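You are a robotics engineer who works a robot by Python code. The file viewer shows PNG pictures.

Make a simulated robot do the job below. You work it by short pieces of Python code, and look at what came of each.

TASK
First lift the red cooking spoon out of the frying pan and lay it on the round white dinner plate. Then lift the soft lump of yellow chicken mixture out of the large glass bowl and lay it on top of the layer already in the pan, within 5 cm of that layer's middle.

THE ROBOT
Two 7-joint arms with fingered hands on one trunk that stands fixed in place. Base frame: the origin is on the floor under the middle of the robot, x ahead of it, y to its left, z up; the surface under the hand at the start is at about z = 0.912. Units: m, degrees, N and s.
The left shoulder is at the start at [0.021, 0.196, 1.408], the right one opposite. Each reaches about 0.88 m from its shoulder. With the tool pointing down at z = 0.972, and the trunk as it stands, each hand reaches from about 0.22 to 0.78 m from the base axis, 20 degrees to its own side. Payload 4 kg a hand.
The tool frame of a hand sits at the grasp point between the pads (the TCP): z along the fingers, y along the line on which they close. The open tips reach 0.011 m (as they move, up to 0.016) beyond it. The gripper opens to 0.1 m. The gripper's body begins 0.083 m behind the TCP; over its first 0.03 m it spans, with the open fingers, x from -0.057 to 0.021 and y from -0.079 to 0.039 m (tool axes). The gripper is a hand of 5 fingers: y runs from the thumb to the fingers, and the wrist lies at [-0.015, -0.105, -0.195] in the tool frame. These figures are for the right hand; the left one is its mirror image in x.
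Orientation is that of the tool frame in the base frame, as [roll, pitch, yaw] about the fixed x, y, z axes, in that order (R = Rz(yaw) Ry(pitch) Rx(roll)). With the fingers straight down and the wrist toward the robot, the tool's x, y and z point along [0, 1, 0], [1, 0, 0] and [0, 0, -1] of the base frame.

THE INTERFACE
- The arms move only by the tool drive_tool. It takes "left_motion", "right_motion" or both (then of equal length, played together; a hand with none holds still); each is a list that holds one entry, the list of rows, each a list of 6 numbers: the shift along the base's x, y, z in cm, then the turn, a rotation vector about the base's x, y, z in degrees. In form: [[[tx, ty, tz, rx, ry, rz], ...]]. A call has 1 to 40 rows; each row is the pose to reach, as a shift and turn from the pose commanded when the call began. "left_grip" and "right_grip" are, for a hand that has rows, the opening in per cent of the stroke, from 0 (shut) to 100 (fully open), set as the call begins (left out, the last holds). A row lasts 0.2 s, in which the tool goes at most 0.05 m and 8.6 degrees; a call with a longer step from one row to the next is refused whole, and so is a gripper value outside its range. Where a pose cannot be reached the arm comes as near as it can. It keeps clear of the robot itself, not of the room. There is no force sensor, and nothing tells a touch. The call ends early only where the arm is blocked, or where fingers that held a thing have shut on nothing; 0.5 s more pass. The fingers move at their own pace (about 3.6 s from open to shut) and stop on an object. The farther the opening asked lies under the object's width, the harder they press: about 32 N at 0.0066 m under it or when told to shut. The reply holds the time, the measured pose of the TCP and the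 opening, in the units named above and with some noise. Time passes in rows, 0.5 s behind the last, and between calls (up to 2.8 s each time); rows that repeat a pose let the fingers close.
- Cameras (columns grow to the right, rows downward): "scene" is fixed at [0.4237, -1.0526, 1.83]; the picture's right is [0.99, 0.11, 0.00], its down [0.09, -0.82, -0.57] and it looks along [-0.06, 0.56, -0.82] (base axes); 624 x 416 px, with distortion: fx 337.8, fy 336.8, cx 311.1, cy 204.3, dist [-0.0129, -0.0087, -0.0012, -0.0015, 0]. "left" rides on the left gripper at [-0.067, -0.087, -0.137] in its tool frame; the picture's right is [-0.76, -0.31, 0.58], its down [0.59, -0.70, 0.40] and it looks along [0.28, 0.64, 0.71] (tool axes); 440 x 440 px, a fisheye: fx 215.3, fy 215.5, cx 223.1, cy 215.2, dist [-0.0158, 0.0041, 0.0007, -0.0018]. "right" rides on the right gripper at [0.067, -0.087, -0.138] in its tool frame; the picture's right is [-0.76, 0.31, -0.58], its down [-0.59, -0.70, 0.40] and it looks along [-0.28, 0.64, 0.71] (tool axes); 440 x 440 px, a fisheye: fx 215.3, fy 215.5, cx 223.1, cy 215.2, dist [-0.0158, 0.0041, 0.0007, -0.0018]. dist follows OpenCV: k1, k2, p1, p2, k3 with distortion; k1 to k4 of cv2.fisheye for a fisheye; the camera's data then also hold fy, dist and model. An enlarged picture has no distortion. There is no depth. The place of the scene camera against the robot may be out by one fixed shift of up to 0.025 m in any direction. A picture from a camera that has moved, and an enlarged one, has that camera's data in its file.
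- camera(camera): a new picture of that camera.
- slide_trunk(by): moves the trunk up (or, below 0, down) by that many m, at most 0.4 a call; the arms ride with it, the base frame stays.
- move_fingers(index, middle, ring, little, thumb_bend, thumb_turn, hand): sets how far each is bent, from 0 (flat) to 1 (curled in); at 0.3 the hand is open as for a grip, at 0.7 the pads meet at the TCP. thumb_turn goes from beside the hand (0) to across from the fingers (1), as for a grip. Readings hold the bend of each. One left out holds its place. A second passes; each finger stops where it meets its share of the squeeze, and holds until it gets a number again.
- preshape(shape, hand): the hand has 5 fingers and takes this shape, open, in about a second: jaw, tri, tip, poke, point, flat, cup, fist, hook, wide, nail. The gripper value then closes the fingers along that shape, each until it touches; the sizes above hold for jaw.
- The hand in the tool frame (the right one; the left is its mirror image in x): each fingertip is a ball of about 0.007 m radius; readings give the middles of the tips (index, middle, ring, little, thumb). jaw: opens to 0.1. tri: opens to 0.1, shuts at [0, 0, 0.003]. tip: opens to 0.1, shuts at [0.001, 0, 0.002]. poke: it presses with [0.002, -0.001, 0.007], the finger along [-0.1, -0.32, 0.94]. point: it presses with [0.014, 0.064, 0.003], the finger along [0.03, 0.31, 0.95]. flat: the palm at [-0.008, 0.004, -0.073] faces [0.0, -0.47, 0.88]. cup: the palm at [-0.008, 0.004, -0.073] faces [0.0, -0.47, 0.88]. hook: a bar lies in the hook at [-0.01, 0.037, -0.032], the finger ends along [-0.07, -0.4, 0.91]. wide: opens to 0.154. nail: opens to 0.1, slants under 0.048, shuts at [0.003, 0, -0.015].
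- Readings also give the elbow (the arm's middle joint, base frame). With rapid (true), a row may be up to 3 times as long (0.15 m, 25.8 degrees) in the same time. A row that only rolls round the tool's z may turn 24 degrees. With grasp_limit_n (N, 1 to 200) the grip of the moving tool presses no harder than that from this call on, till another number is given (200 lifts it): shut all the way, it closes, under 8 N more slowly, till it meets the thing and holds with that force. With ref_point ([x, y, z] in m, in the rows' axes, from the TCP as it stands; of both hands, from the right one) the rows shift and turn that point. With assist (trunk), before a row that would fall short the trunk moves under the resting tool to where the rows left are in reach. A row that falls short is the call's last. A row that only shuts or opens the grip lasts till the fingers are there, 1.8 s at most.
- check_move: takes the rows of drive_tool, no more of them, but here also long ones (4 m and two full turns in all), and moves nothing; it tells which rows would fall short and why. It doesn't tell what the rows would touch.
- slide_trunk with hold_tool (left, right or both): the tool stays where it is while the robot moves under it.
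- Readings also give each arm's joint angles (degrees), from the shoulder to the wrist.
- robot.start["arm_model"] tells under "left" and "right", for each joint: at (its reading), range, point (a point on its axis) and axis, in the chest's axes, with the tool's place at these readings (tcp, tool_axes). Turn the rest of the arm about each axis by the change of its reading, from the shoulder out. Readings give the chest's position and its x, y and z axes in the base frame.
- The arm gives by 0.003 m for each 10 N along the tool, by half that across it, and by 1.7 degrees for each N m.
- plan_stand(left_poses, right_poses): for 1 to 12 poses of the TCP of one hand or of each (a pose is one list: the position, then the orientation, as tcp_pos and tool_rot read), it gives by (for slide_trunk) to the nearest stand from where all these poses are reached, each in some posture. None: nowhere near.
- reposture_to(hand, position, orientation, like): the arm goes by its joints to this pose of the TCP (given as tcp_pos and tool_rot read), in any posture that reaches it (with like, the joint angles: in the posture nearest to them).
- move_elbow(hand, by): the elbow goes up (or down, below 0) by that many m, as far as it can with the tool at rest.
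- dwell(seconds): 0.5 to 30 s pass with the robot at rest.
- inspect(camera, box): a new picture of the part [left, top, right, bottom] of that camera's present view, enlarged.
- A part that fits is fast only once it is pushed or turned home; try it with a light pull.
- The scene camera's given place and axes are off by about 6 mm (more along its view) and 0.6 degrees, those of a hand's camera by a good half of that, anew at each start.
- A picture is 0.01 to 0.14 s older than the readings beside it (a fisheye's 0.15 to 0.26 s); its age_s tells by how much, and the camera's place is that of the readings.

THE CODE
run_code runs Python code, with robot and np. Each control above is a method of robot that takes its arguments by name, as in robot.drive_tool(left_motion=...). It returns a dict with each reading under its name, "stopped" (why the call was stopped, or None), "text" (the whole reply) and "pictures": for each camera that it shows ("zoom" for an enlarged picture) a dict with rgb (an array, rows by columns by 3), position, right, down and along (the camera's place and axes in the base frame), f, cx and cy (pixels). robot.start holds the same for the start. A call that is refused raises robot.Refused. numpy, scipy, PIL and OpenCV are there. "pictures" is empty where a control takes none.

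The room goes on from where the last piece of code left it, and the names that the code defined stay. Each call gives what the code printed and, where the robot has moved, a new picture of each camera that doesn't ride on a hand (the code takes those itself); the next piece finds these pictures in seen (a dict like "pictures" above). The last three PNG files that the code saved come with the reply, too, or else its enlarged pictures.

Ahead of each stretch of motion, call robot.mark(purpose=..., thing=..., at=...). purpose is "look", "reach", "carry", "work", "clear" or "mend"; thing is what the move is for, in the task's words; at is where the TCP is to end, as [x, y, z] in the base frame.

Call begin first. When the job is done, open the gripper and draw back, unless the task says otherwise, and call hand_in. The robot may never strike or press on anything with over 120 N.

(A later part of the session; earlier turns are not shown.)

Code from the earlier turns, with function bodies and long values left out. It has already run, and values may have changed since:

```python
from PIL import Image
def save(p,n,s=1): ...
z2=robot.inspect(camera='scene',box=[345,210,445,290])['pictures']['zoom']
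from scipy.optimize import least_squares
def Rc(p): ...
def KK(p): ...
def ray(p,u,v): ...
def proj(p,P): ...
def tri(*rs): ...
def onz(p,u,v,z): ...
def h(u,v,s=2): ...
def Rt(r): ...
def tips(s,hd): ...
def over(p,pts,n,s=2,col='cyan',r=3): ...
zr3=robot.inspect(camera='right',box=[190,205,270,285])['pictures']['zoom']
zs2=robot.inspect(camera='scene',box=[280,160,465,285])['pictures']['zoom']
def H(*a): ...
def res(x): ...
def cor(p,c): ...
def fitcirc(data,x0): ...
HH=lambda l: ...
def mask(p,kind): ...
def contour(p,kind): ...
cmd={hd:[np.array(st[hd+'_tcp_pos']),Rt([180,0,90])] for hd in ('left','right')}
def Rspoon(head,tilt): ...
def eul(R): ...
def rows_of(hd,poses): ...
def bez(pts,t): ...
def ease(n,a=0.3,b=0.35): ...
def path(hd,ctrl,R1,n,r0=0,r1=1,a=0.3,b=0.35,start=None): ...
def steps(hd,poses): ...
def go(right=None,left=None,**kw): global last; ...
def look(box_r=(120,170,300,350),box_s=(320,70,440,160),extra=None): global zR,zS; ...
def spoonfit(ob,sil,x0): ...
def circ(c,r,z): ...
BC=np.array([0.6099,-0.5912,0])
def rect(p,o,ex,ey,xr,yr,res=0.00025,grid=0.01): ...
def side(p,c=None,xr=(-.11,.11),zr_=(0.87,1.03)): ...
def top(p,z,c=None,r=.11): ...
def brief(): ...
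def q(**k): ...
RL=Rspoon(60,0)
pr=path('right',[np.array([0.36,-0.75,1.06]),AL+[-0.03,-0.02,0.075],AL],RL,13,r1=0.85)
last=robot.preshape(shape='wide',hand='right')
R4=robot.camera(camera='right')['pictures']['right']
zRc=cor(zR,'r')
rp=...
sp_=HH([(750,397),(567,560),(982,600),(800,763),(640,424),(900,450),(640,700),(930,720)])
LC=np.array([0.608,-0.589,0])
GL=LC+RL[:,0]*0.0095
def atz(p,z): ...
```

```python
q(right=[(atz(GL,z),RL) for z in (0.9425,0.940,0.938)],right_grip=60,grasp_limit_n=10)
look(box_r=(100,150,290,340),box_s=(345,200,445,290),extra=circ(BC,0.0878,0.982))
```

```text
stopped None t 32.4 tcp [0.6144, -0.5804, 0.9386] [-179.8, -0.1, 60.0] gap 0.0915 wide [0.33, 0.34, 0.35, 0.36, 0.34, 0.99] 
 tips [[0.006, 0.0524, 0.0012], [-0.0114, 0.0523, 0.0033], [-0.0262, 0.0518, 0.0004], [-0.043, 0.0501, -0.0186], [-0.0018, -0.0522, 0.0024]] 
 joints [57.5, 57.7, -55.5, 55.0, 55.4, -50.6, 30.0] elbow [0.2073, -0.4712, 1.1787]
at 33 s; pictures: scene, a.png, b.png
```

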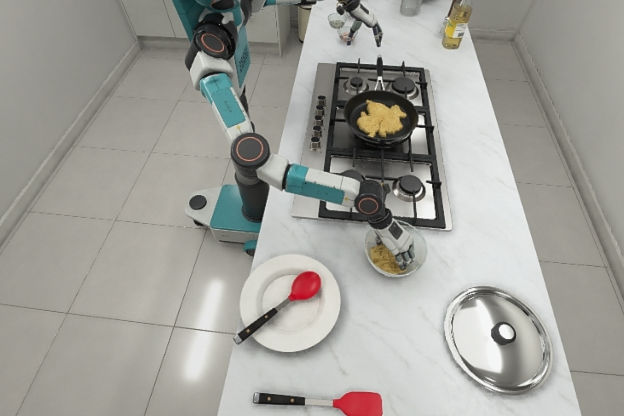

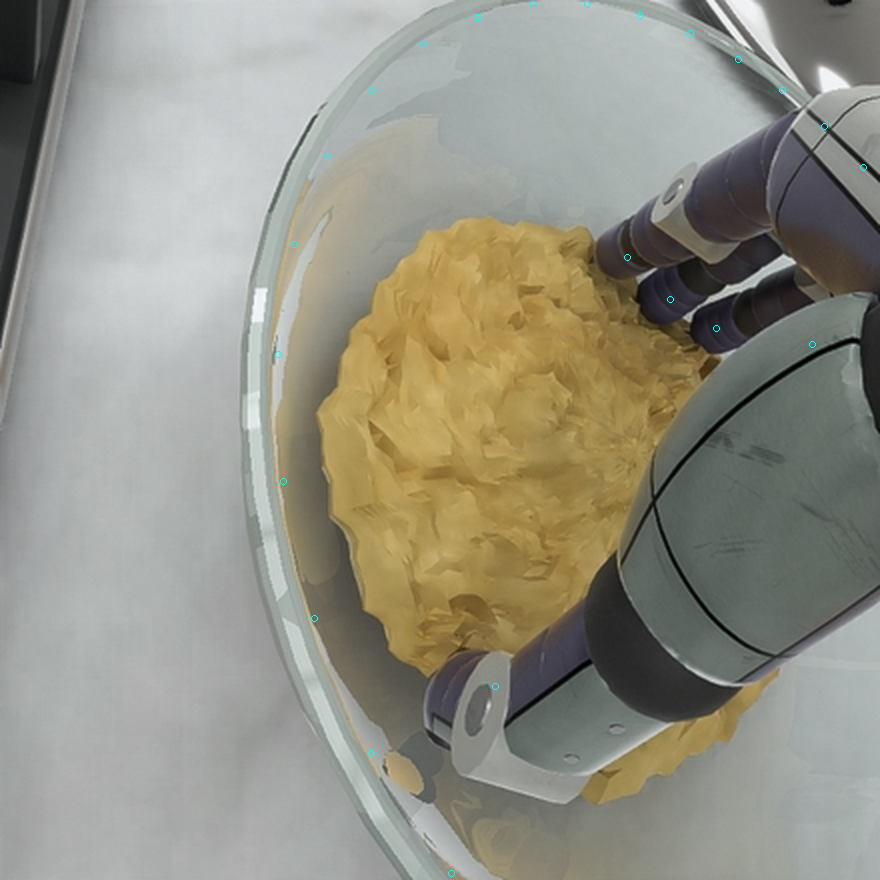

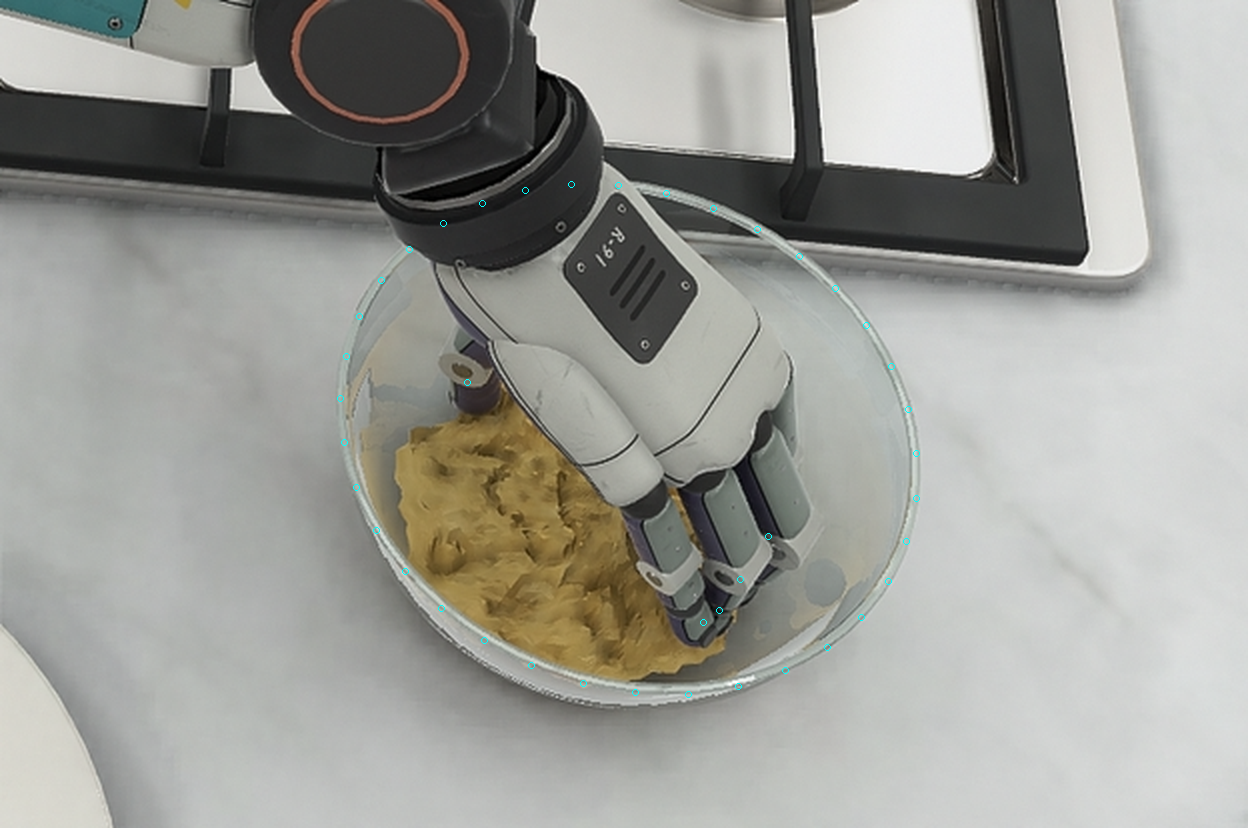

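```python
q(right=[(atz(GL,z),RL) for z in (0.9355,0.9335,0.932,0.9315)],right_grip=39,grasp_limit_n=10)
look(box_r=(100,150,290,340),box_s=(345,200,445,290),extra=circ(BC,0.0878,0.982))
```

```text
stopped None t 34.1 tcp [0.614, -0.58, 0.9335] [179.6, 0.0, 60.0] gap 0.0651 wide [0.43, 0.45, 0.45, 0.48, 0.44, 1.0] 
 tips [[0.006, 0.0411, 0.0029], [-0.0107, 0.0381, 0.0035], [-0.0267, 0.0386, -0.0001], [-0.0414, 0.0378, -0.0139], [0.0, -0.0332, 0.0024]] 
 joints [56.8, 57.7, -55.5, 55.2, 54.9, -49.5, 30.7] elbow [0.2075, -0.4715, 1.1749]
at 34 s; pictures: scene, a.png, b.png
```

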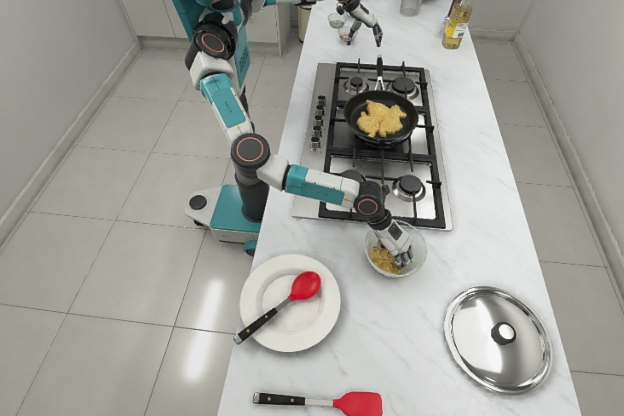

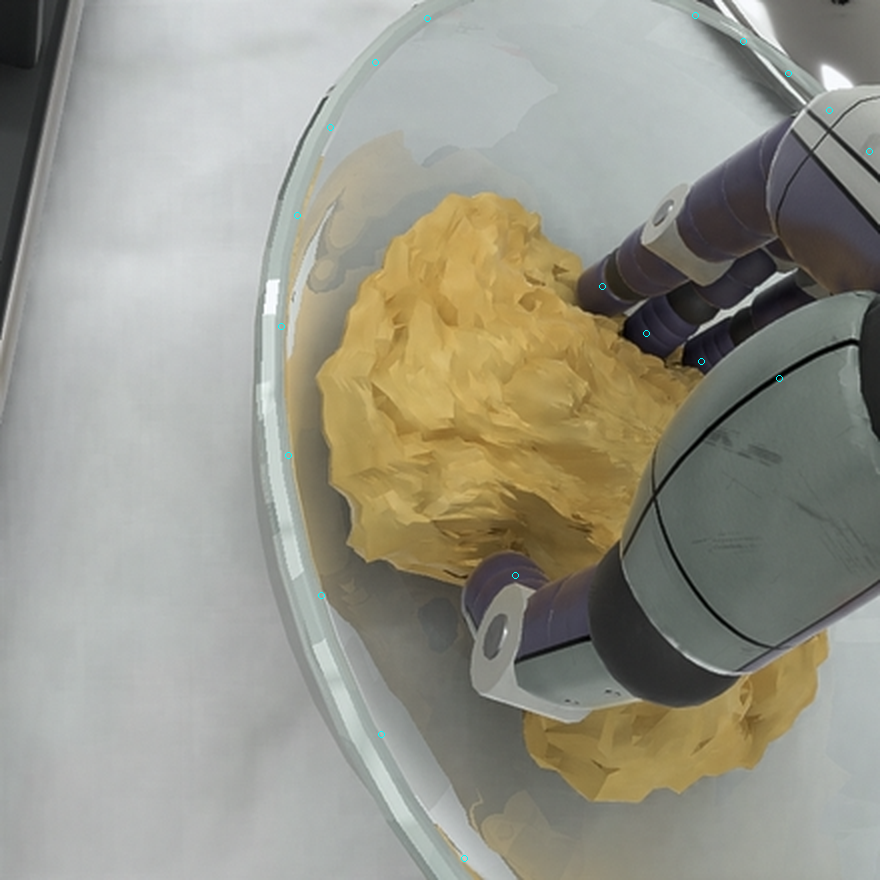

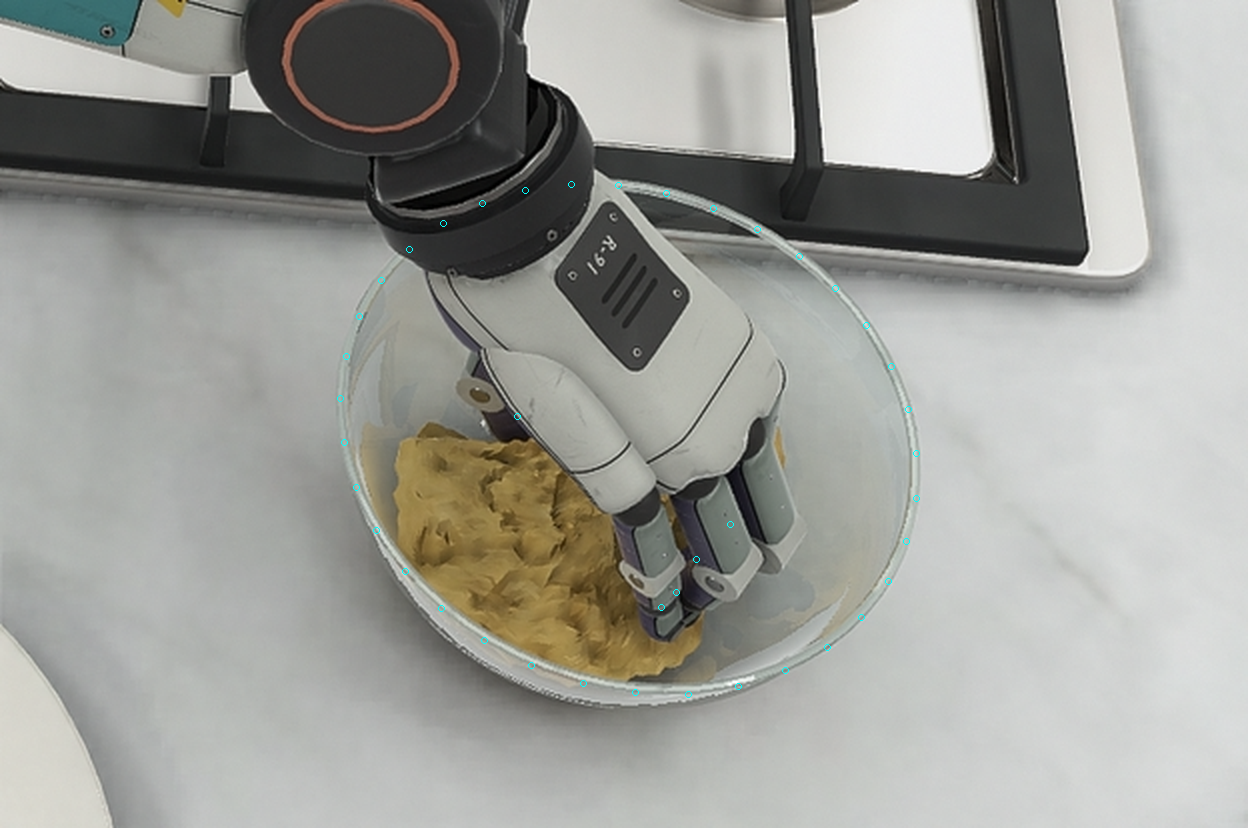

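```python
zR_lg=zR
robot.mark(purpose='carry',thing='soft lump of yellow chicken mixture',at=[0.578,-0.044,0.99])
q(right=path('right',[atz(GL,0.982)],RL,6,a=0.5,b=0.25))
look(box_r=(100,150,290,340),box_s=(345,190,445,290),extra=circ(BC,0.0878,0.982))
```

```text
stopped None t 35.8 tcp [0.6127, -0.5796, 0.9814] [-180.0, 0.1, 60.0] gap 0.0591 wide [0.46, 0.46, 0.46, 0.46, 0.47, 0.99] 
 tips [[0.0058, 0.0377, 0.004], [-0.0109, 0.0374, 0.0029], [-0.0269, 0.038, -0.0004], [-0.0428, 0.038, -0.0139], [-0.0005, -0.038, 0.0026]] 
 joints [60.0, 60.1, -54.0, 59.4, 55.2, -55.7, 30.2] elbow [0.2015, -0.479, 1.1933]
at 36 s; pictures: scene, a.png, b.png
```

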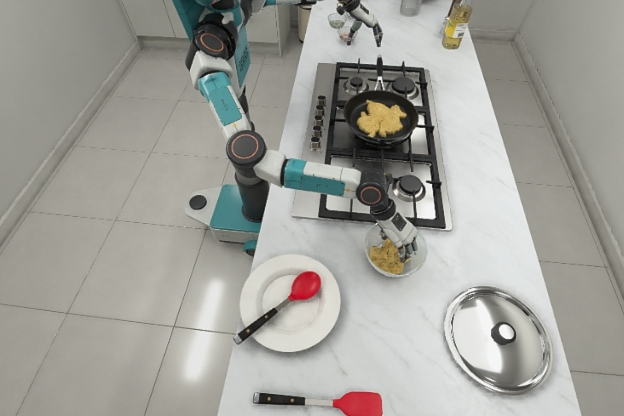

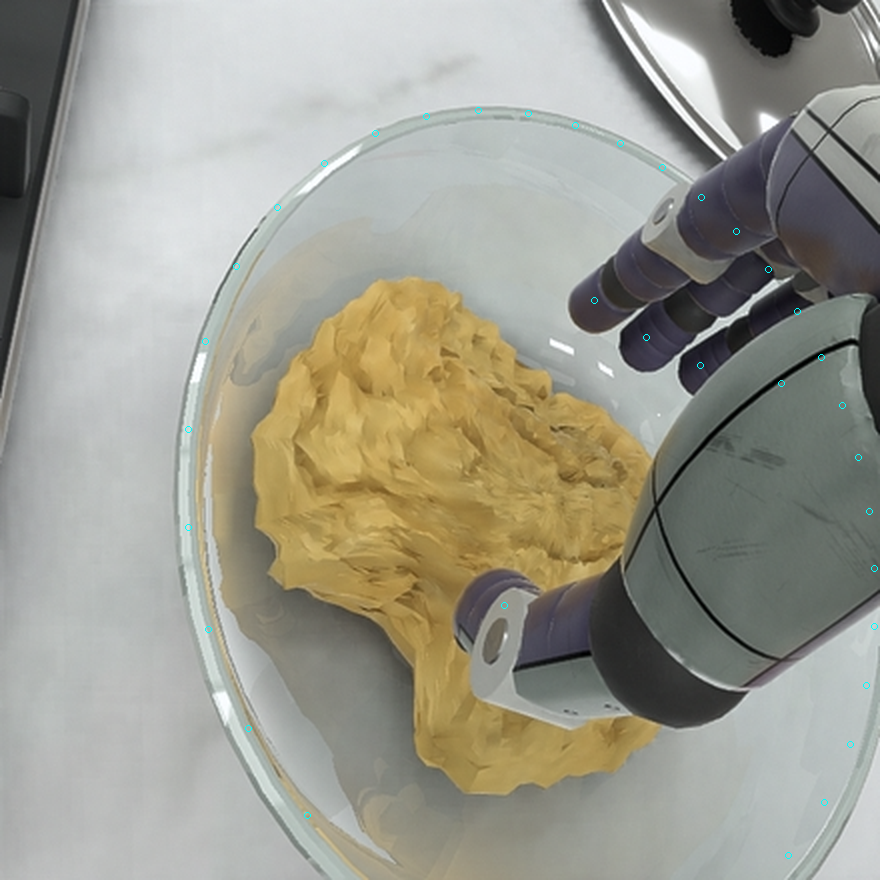

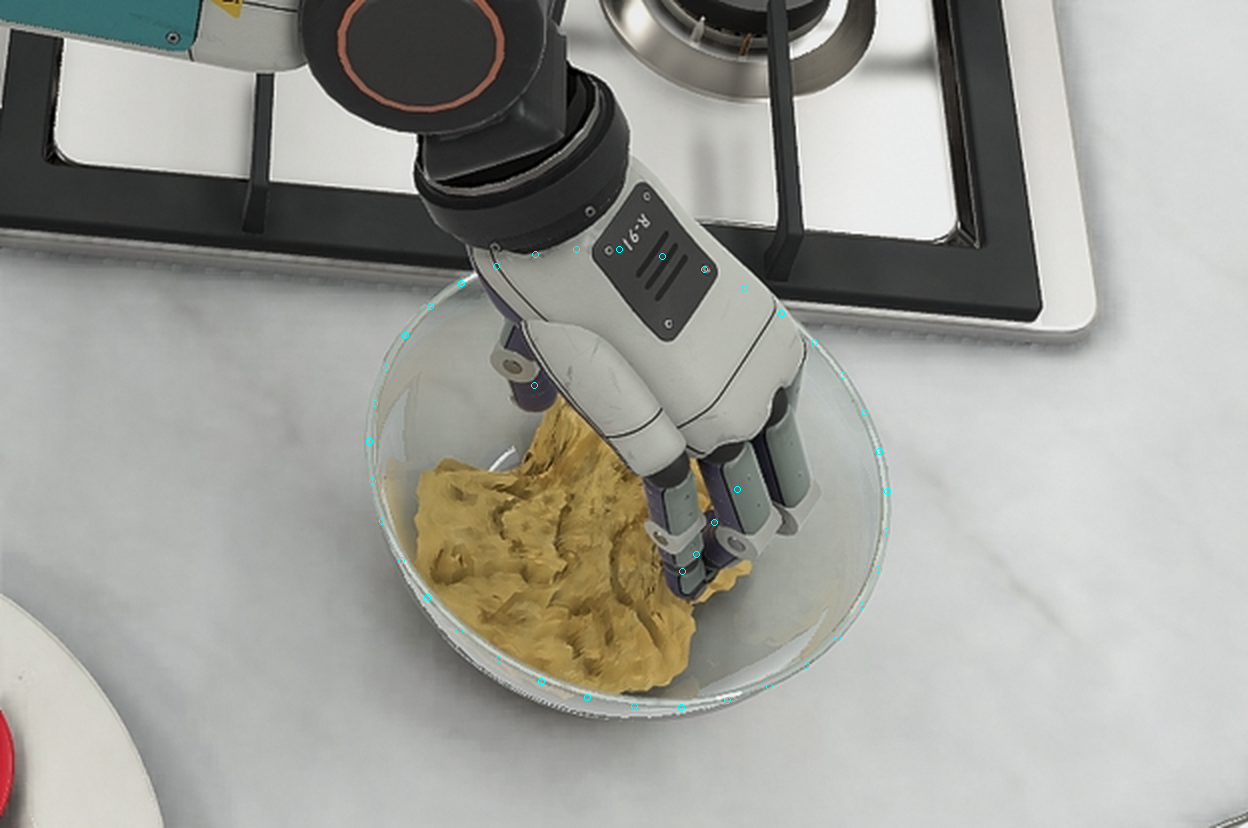

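```python
zRc=cor(zR,'r');zSc=cor(zS,'s')
def ttop(p,z,o=None,R=None,r=.1):
    o=GL if o is None else o;R=RL if R is None else R
    return rect(p,atz(o,z),R[:,1],R[:,0],(-r,r),(-r,r))
ttop(zRc,0.928).save('a.png');ttop(zSc,0.928).save('b.png');ttop(cor(zR_lg,'r'),0.928).save('c.png')
```

```text
at 36 s; pictures: a.png, b.png, c.png
```

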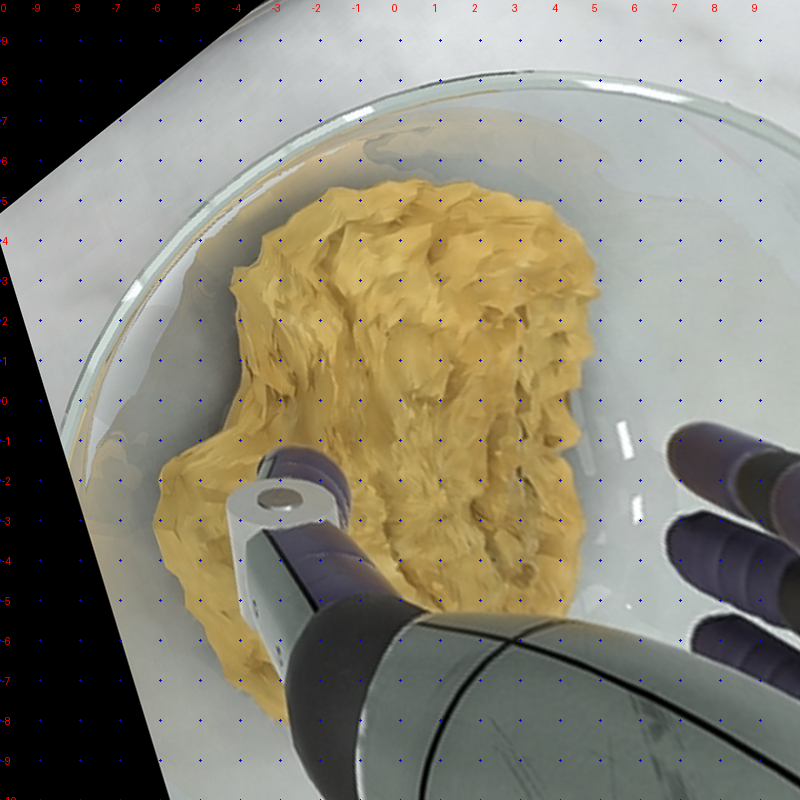

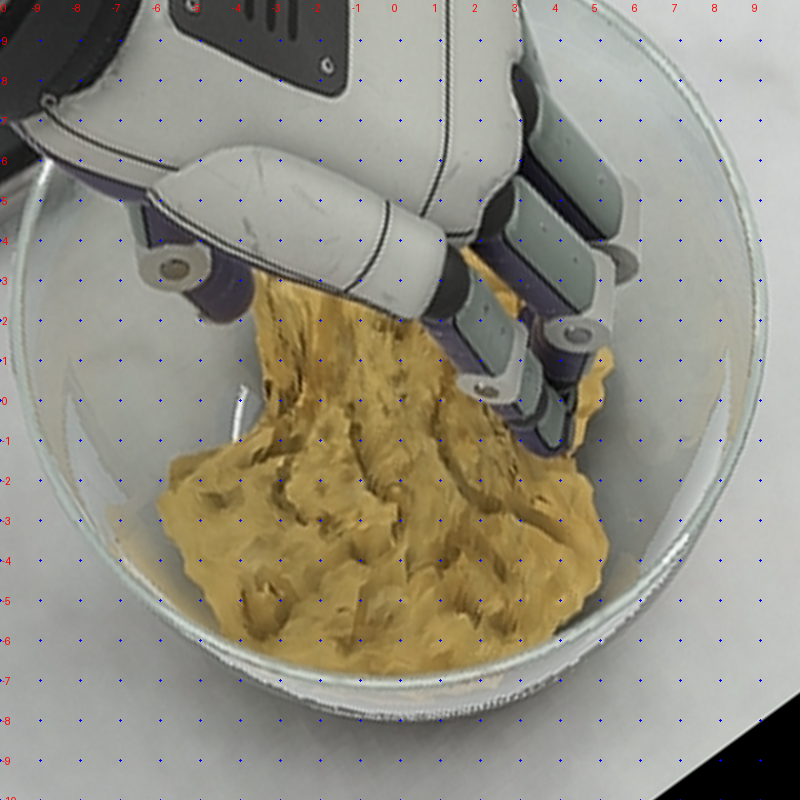

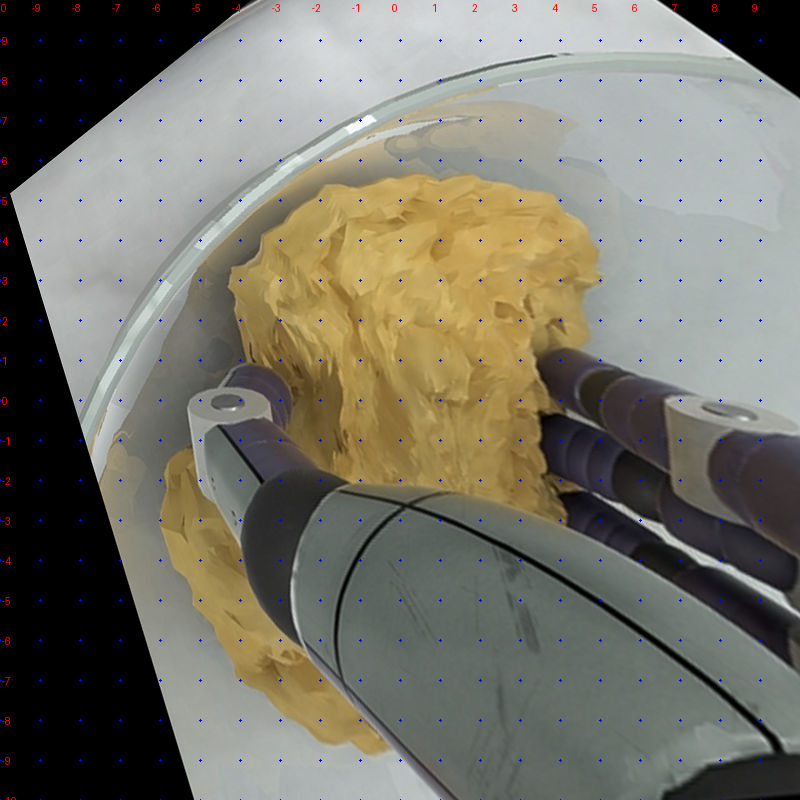

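```python
GL2=GL-RL[:,0]*0.002;GL2[2]=0.927
robot.mark(purpose='mend',thing='soft lump of yellow chicken mixture',at=[float(v) for v in GL2])
q(right=path('right',[atz(GL2,0.96),atz(GL2,0.933)],RL,7,a=0.5,b=0.5),right_grip=62)
look(box_r=(100,150,290,340),box_s=(345,200,445,290),extra=circ(BC,0.0878,0.982))
zf=robot.inspect(camera='right',box=[205,190,275,260])['pictures']['zoom'];save(zf,'c.png',2)
```

```text
stopped None t 37.7 tcp [0.6127, -0.5825, 0.9381] [179.9, 0.0, 59.9] gap 0.0939 wide [0.32, 0.32, 0.33, 0.32, 0.34, 0.99] 
 tips [[0.0065, 0.0533, 0.001], [-0.0112, 0.0545, 0.0043], [-0.0276, 0.0548, -0.0002], [-0.0426, 0.0513, -0.0196], [-0.0015, -0.0538, 0.0033]] 
 joints [56.5, 57.5, -53.9, 54.8, 54.7, -50.4, 29.6] elbow [0.2044, -0.4736, 1.1764]
at 38 s; pictures: scene, a.png, b.png, c.png
```

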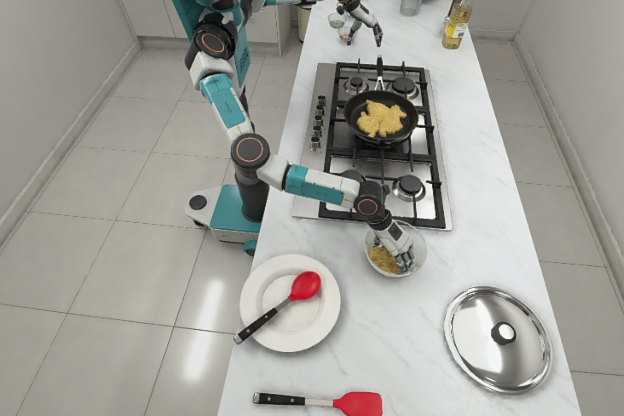

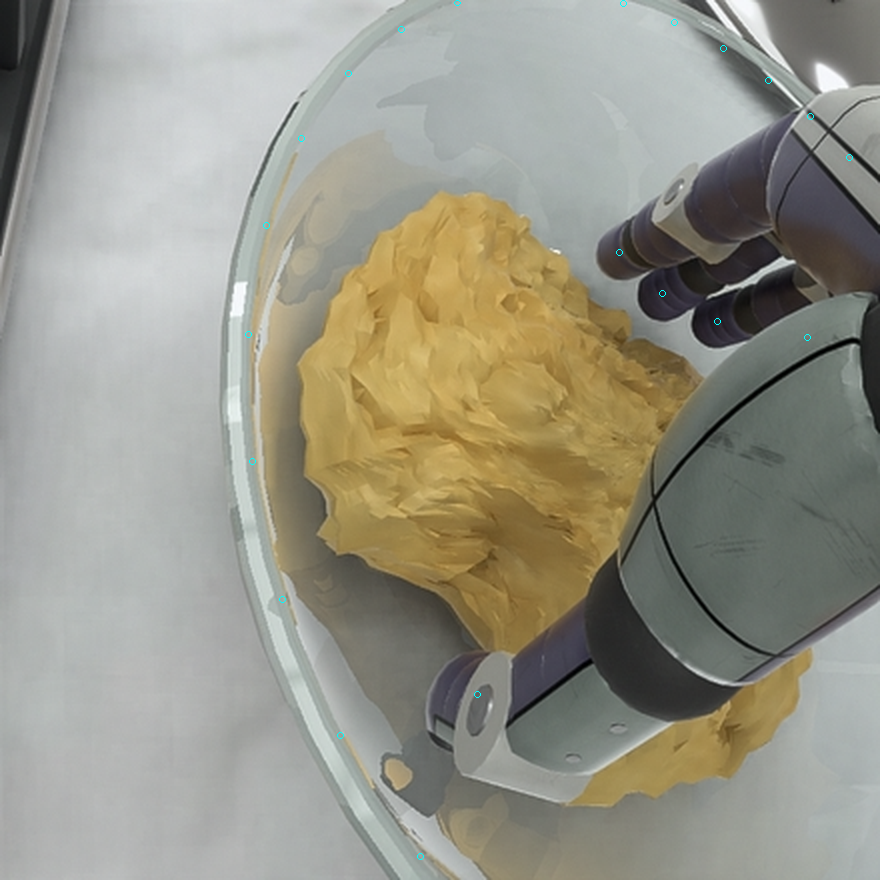

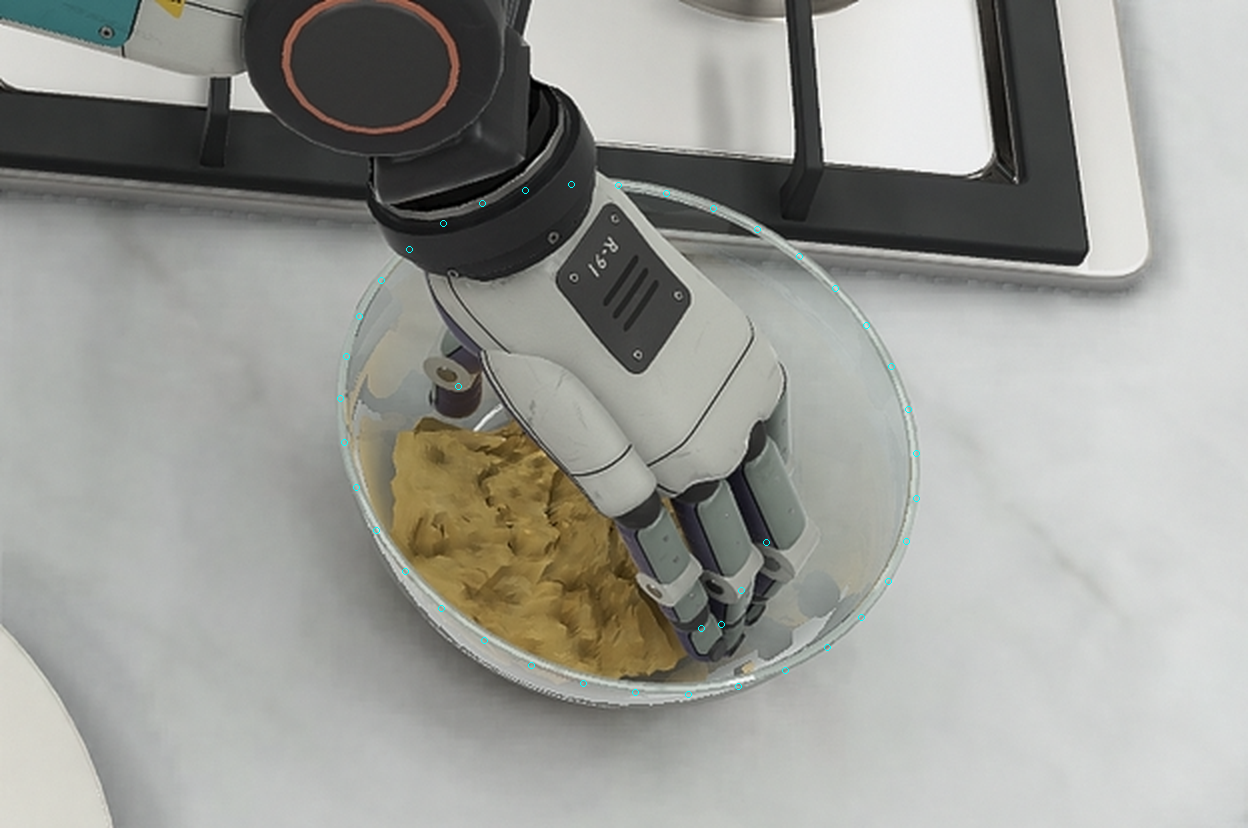

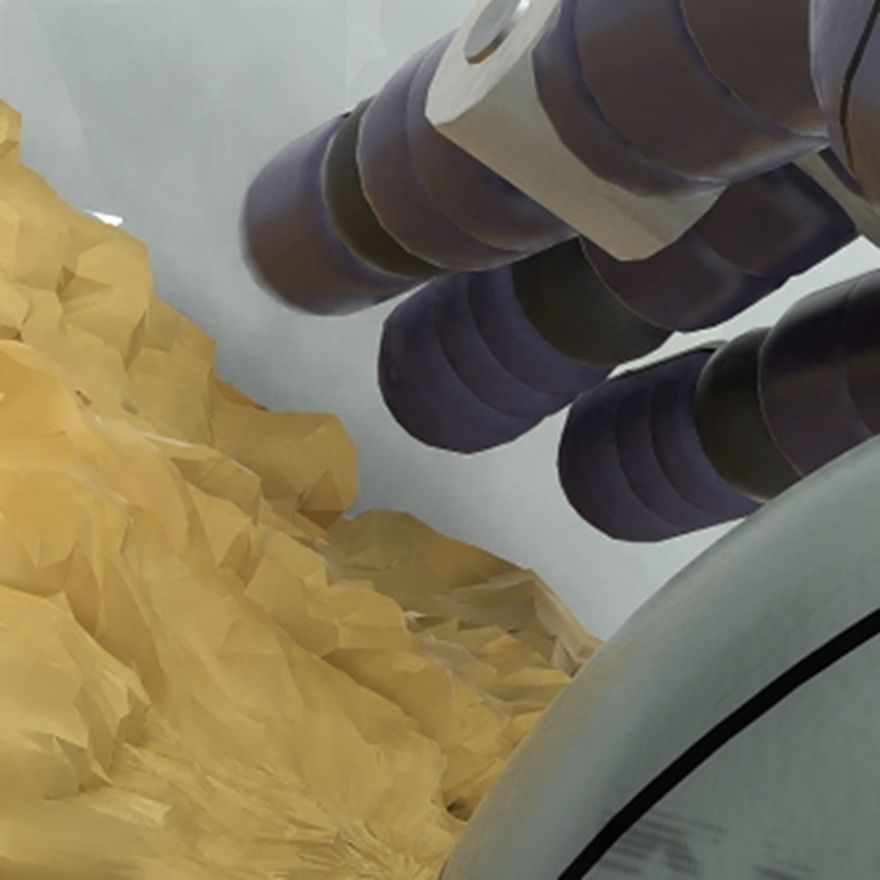

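```python
print(zR['position'],zf['position'],cmd['right'][0]+RL@[0.067,-0.087,-0.138],last['chest position'],last['chest axes'])
q(right=[(atz(GL2,z),RL) for z in (0.932,0.9305,0.929,0.928,0.9275)],right_grip=24,grasp_limit_n=15)
look(box_r=(100,150,290,340),box_s=(345,200,445,290),extra=circ(BC,0.0878,0.982))
print(zR['position'],cmd['right'][0]+RL@[0.067,-0.087,-0.138])
```

```text
[ 0.5724 -0.4819  1.075 ] [ 0.5724 -0.4819  1.075 ] [ 0.5699 -0.481   1.071 ] [0.0086, -0.0002, 1.2781] [[0.9996, 0.0003, -0.028], [-0.0003, 1.0, -0.0002], [0.028, 0.0002, 0.9996]]
stopped None t 39.2 tcp [0.6143, -0.5818, 0.9287] [179.9, 0.1, 60.0] gap 0.0508 wide [0.52, 0.54, 0.53, 0.56, 0.46, 1.0] 
 tips [[0.0057, 0.0297, 0.0034], [-0.0108, 0.0276, 0.0051], [-0.0283, 0.0276, 0.0], [-0.0428, 0.0267, -0.0124], [0.0, -0.039, 0.0031]] 
 joints [55.9, 57.1, -54.0, 54.3, 54.5, -49.6, 29.8] elbow [0.2093, -0.4703, 1.1713]
[ 0.5719 -0.4811  1.0655] [ 0.5699 -0.481   1.0655]
at 40 s; pictures: scene, a.png, b.png
```

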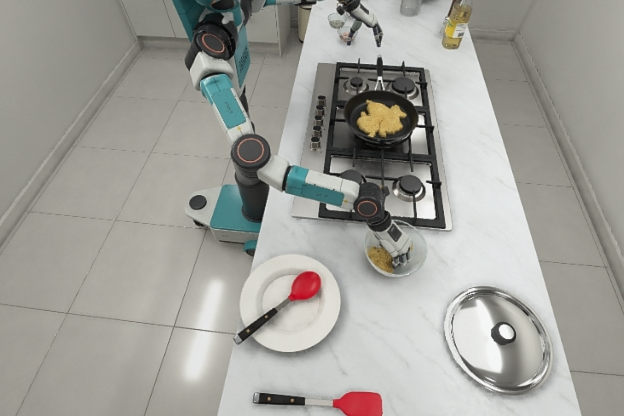

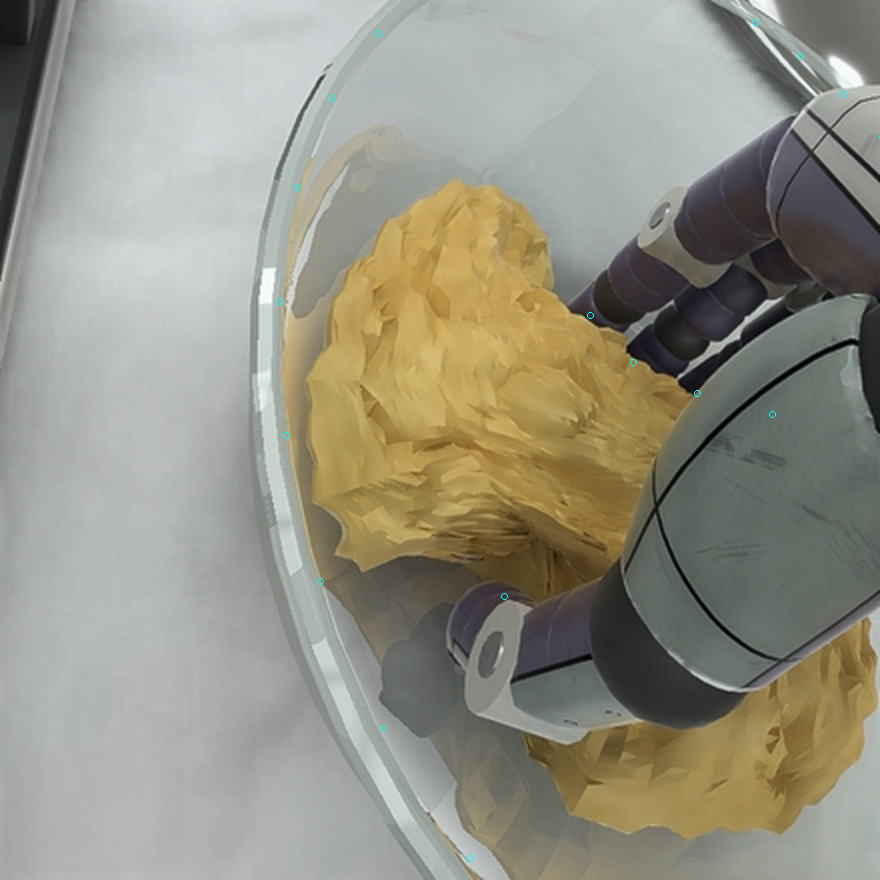

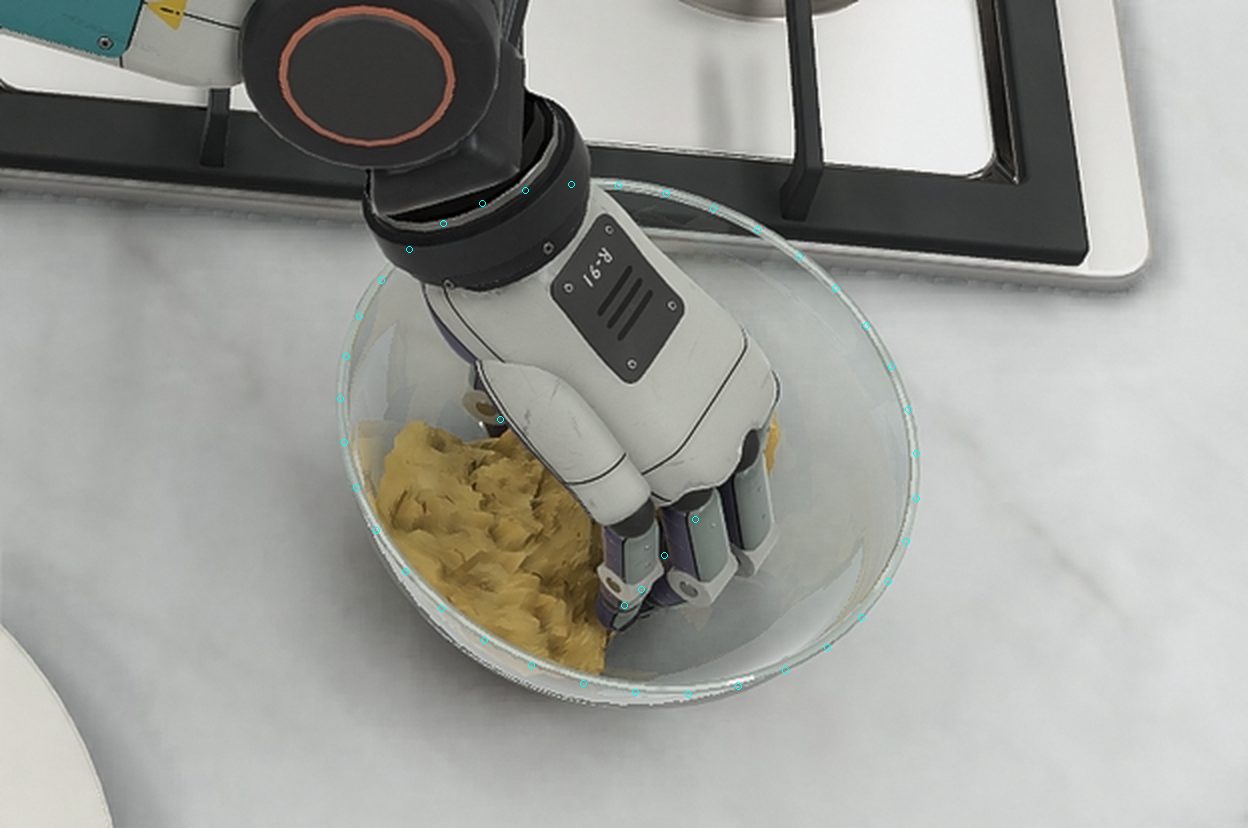

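```python
r_=robot.camera(camera='right');print(r_.keys());print(r_['text'])
zR_prev=zR
look(box_r=(100,150,290,340),box_s=(345,200,445,290))
ttop(cor(zR,'r'),0.928,o=GL2).save('c.png')
```

```text
dict_keys(['stopped', 'text', 'taken', 'pictures'])
taken
at 40 s; pictures: a.png, b.png, c.png
```

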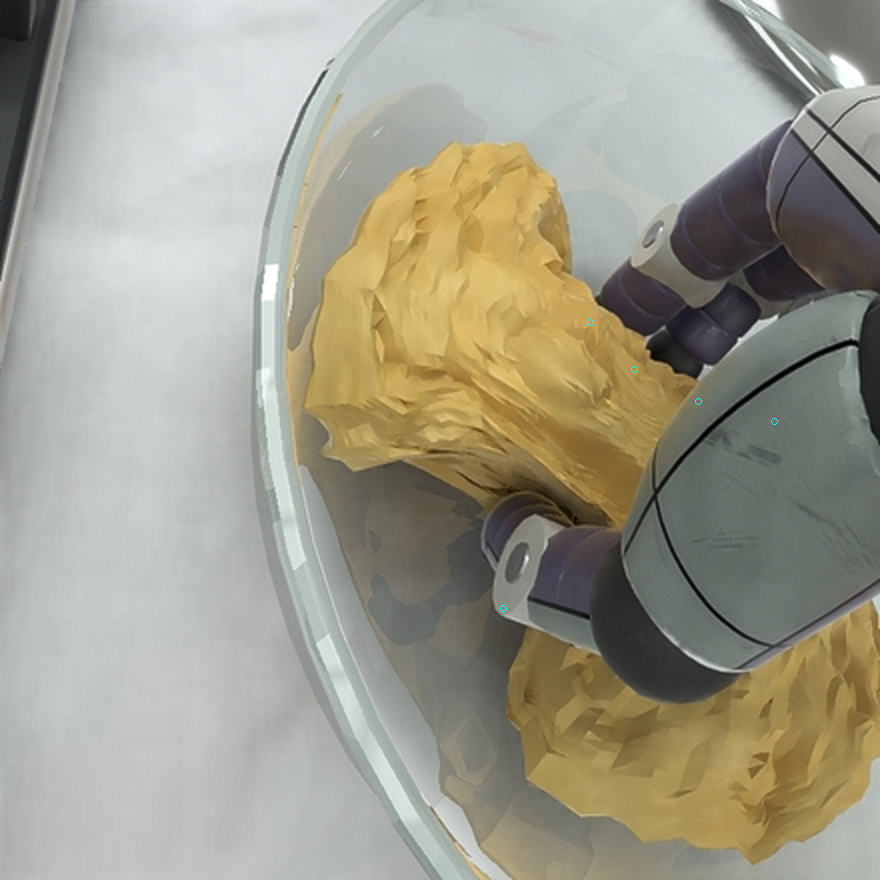

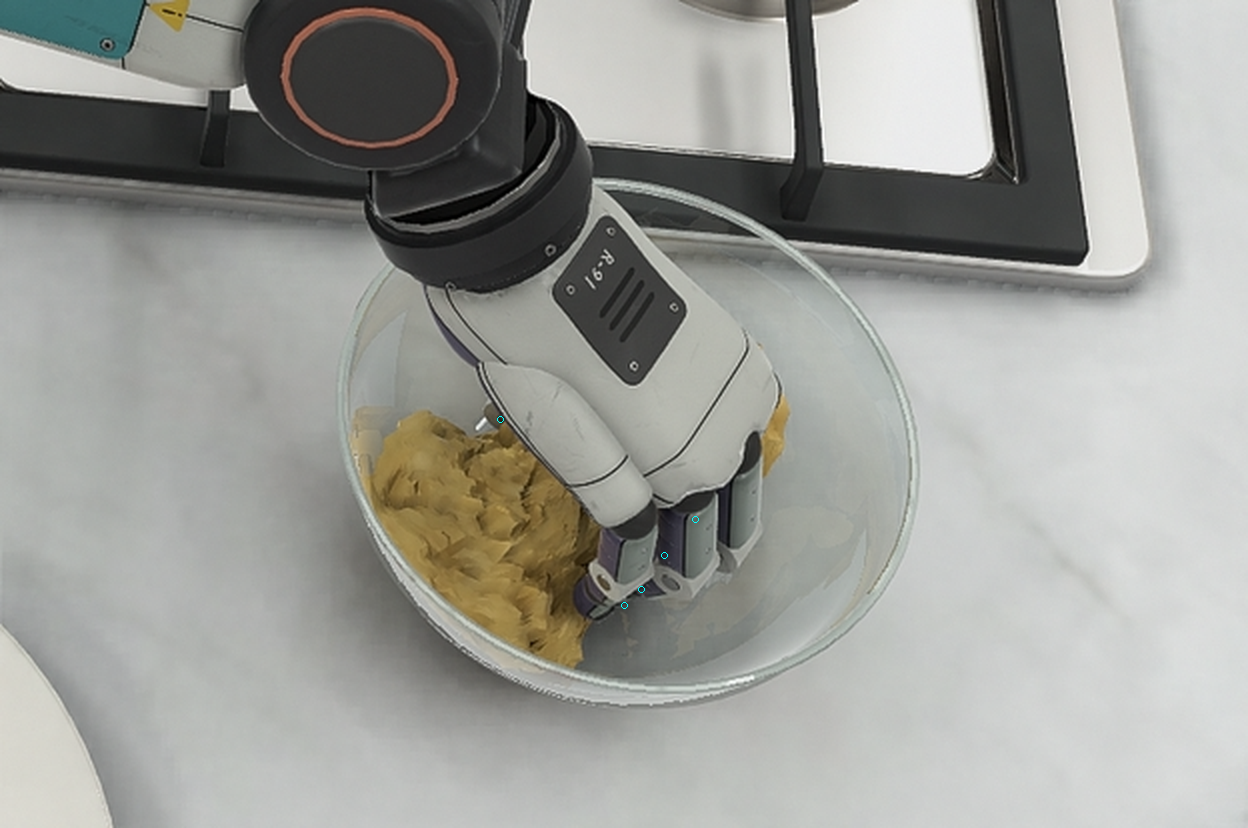

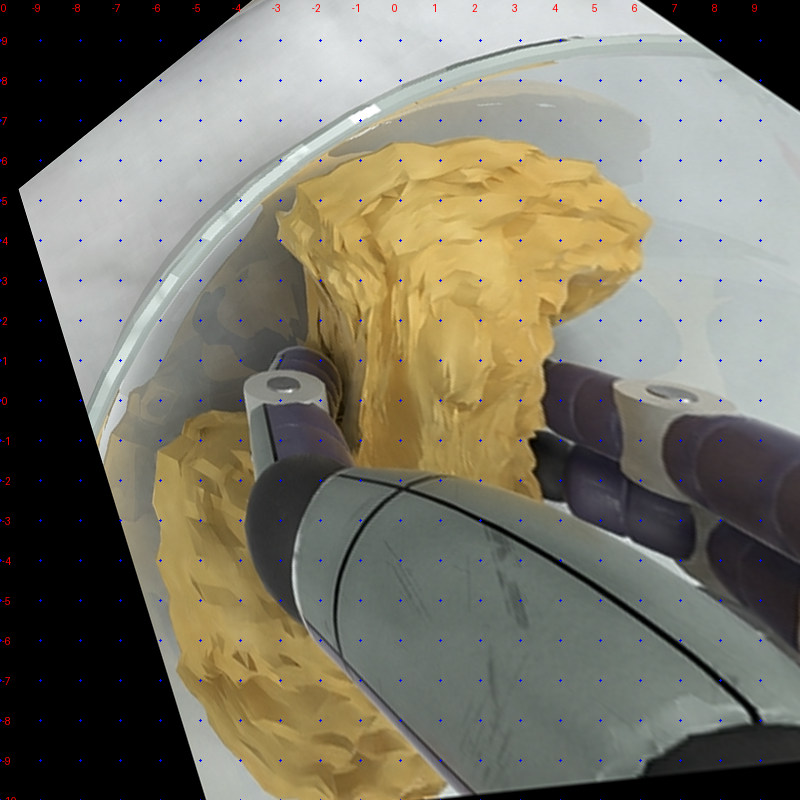

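```python
zR_g2=zR
robot.mark(purpose='carry',thing='soft lump of yellow chicken mixture',at=[0.578,-0.044,0.99])
q(right=path('right',[atz(GL2,0.985)],RL,7,a=0.5,b=0.25))
look(box_r=(100,150,290,340),box_s=(345,190,445,290),extra=circ(BC,0.0878,0.982))
```

```text
stopped None t 41.9 tcp [0.6131, -0.5808, 0.9844] [180.0, 0.1, 59.9] gap 0.0237 wide [0.61, 0.64, 0.68, 0.69, 0.56, 1.0] 
 tips [[0.0056, 0.018, 0.0033], [-0.011, 0.0152, 0.0048], [-0.0279, 0.0111, 0.0003], [-0.0439, 0.0119, -0.0104], [-0.0003, -0.0277, 0.004]] 
 joints [60.5, 60.3, -54.5, 59.4, 55.6, -55.8, 30.2] elbow [0.2023, -0.4845, 1.1928]
at 42 s; pictures: scene, a.png, b.png
```

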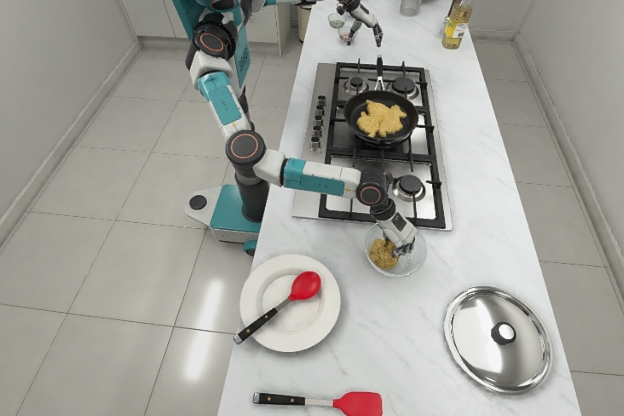

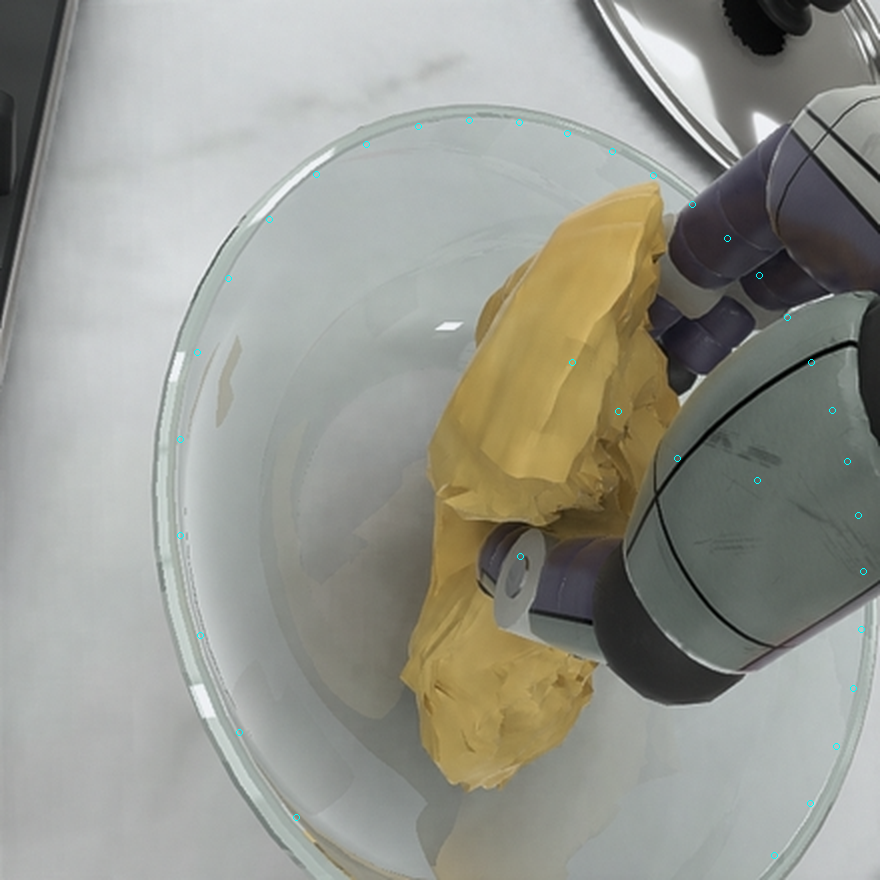

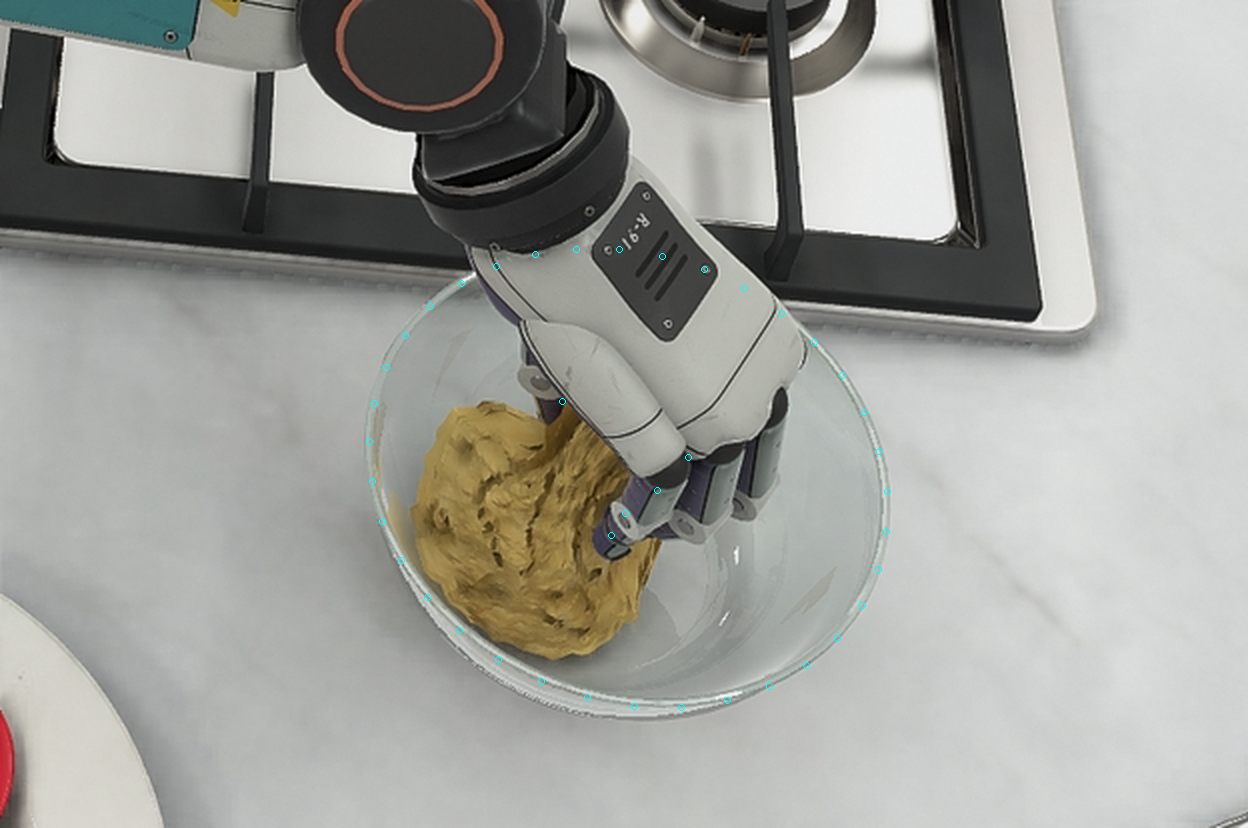

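```python
zR_a,zS_a=zR,zS
look(box_r=(100,150,290,340),box_s=(345,190,445,290))
L3=robot.camera(camera='left')['pictures']['left'];R5=robot.camera(camera='right')['pictures']['right']
Image.fromarray(np.hstack([L3['rgb'],R5['rgb']])).resize((1760,880),Image.LANCZOS).save('c.png')
print(proj(L3,atz(GL2,0.96)))
```

```text
[[460.4306  50.2181]]
at 42 s; pictures: a.png, b.png, c.png
```

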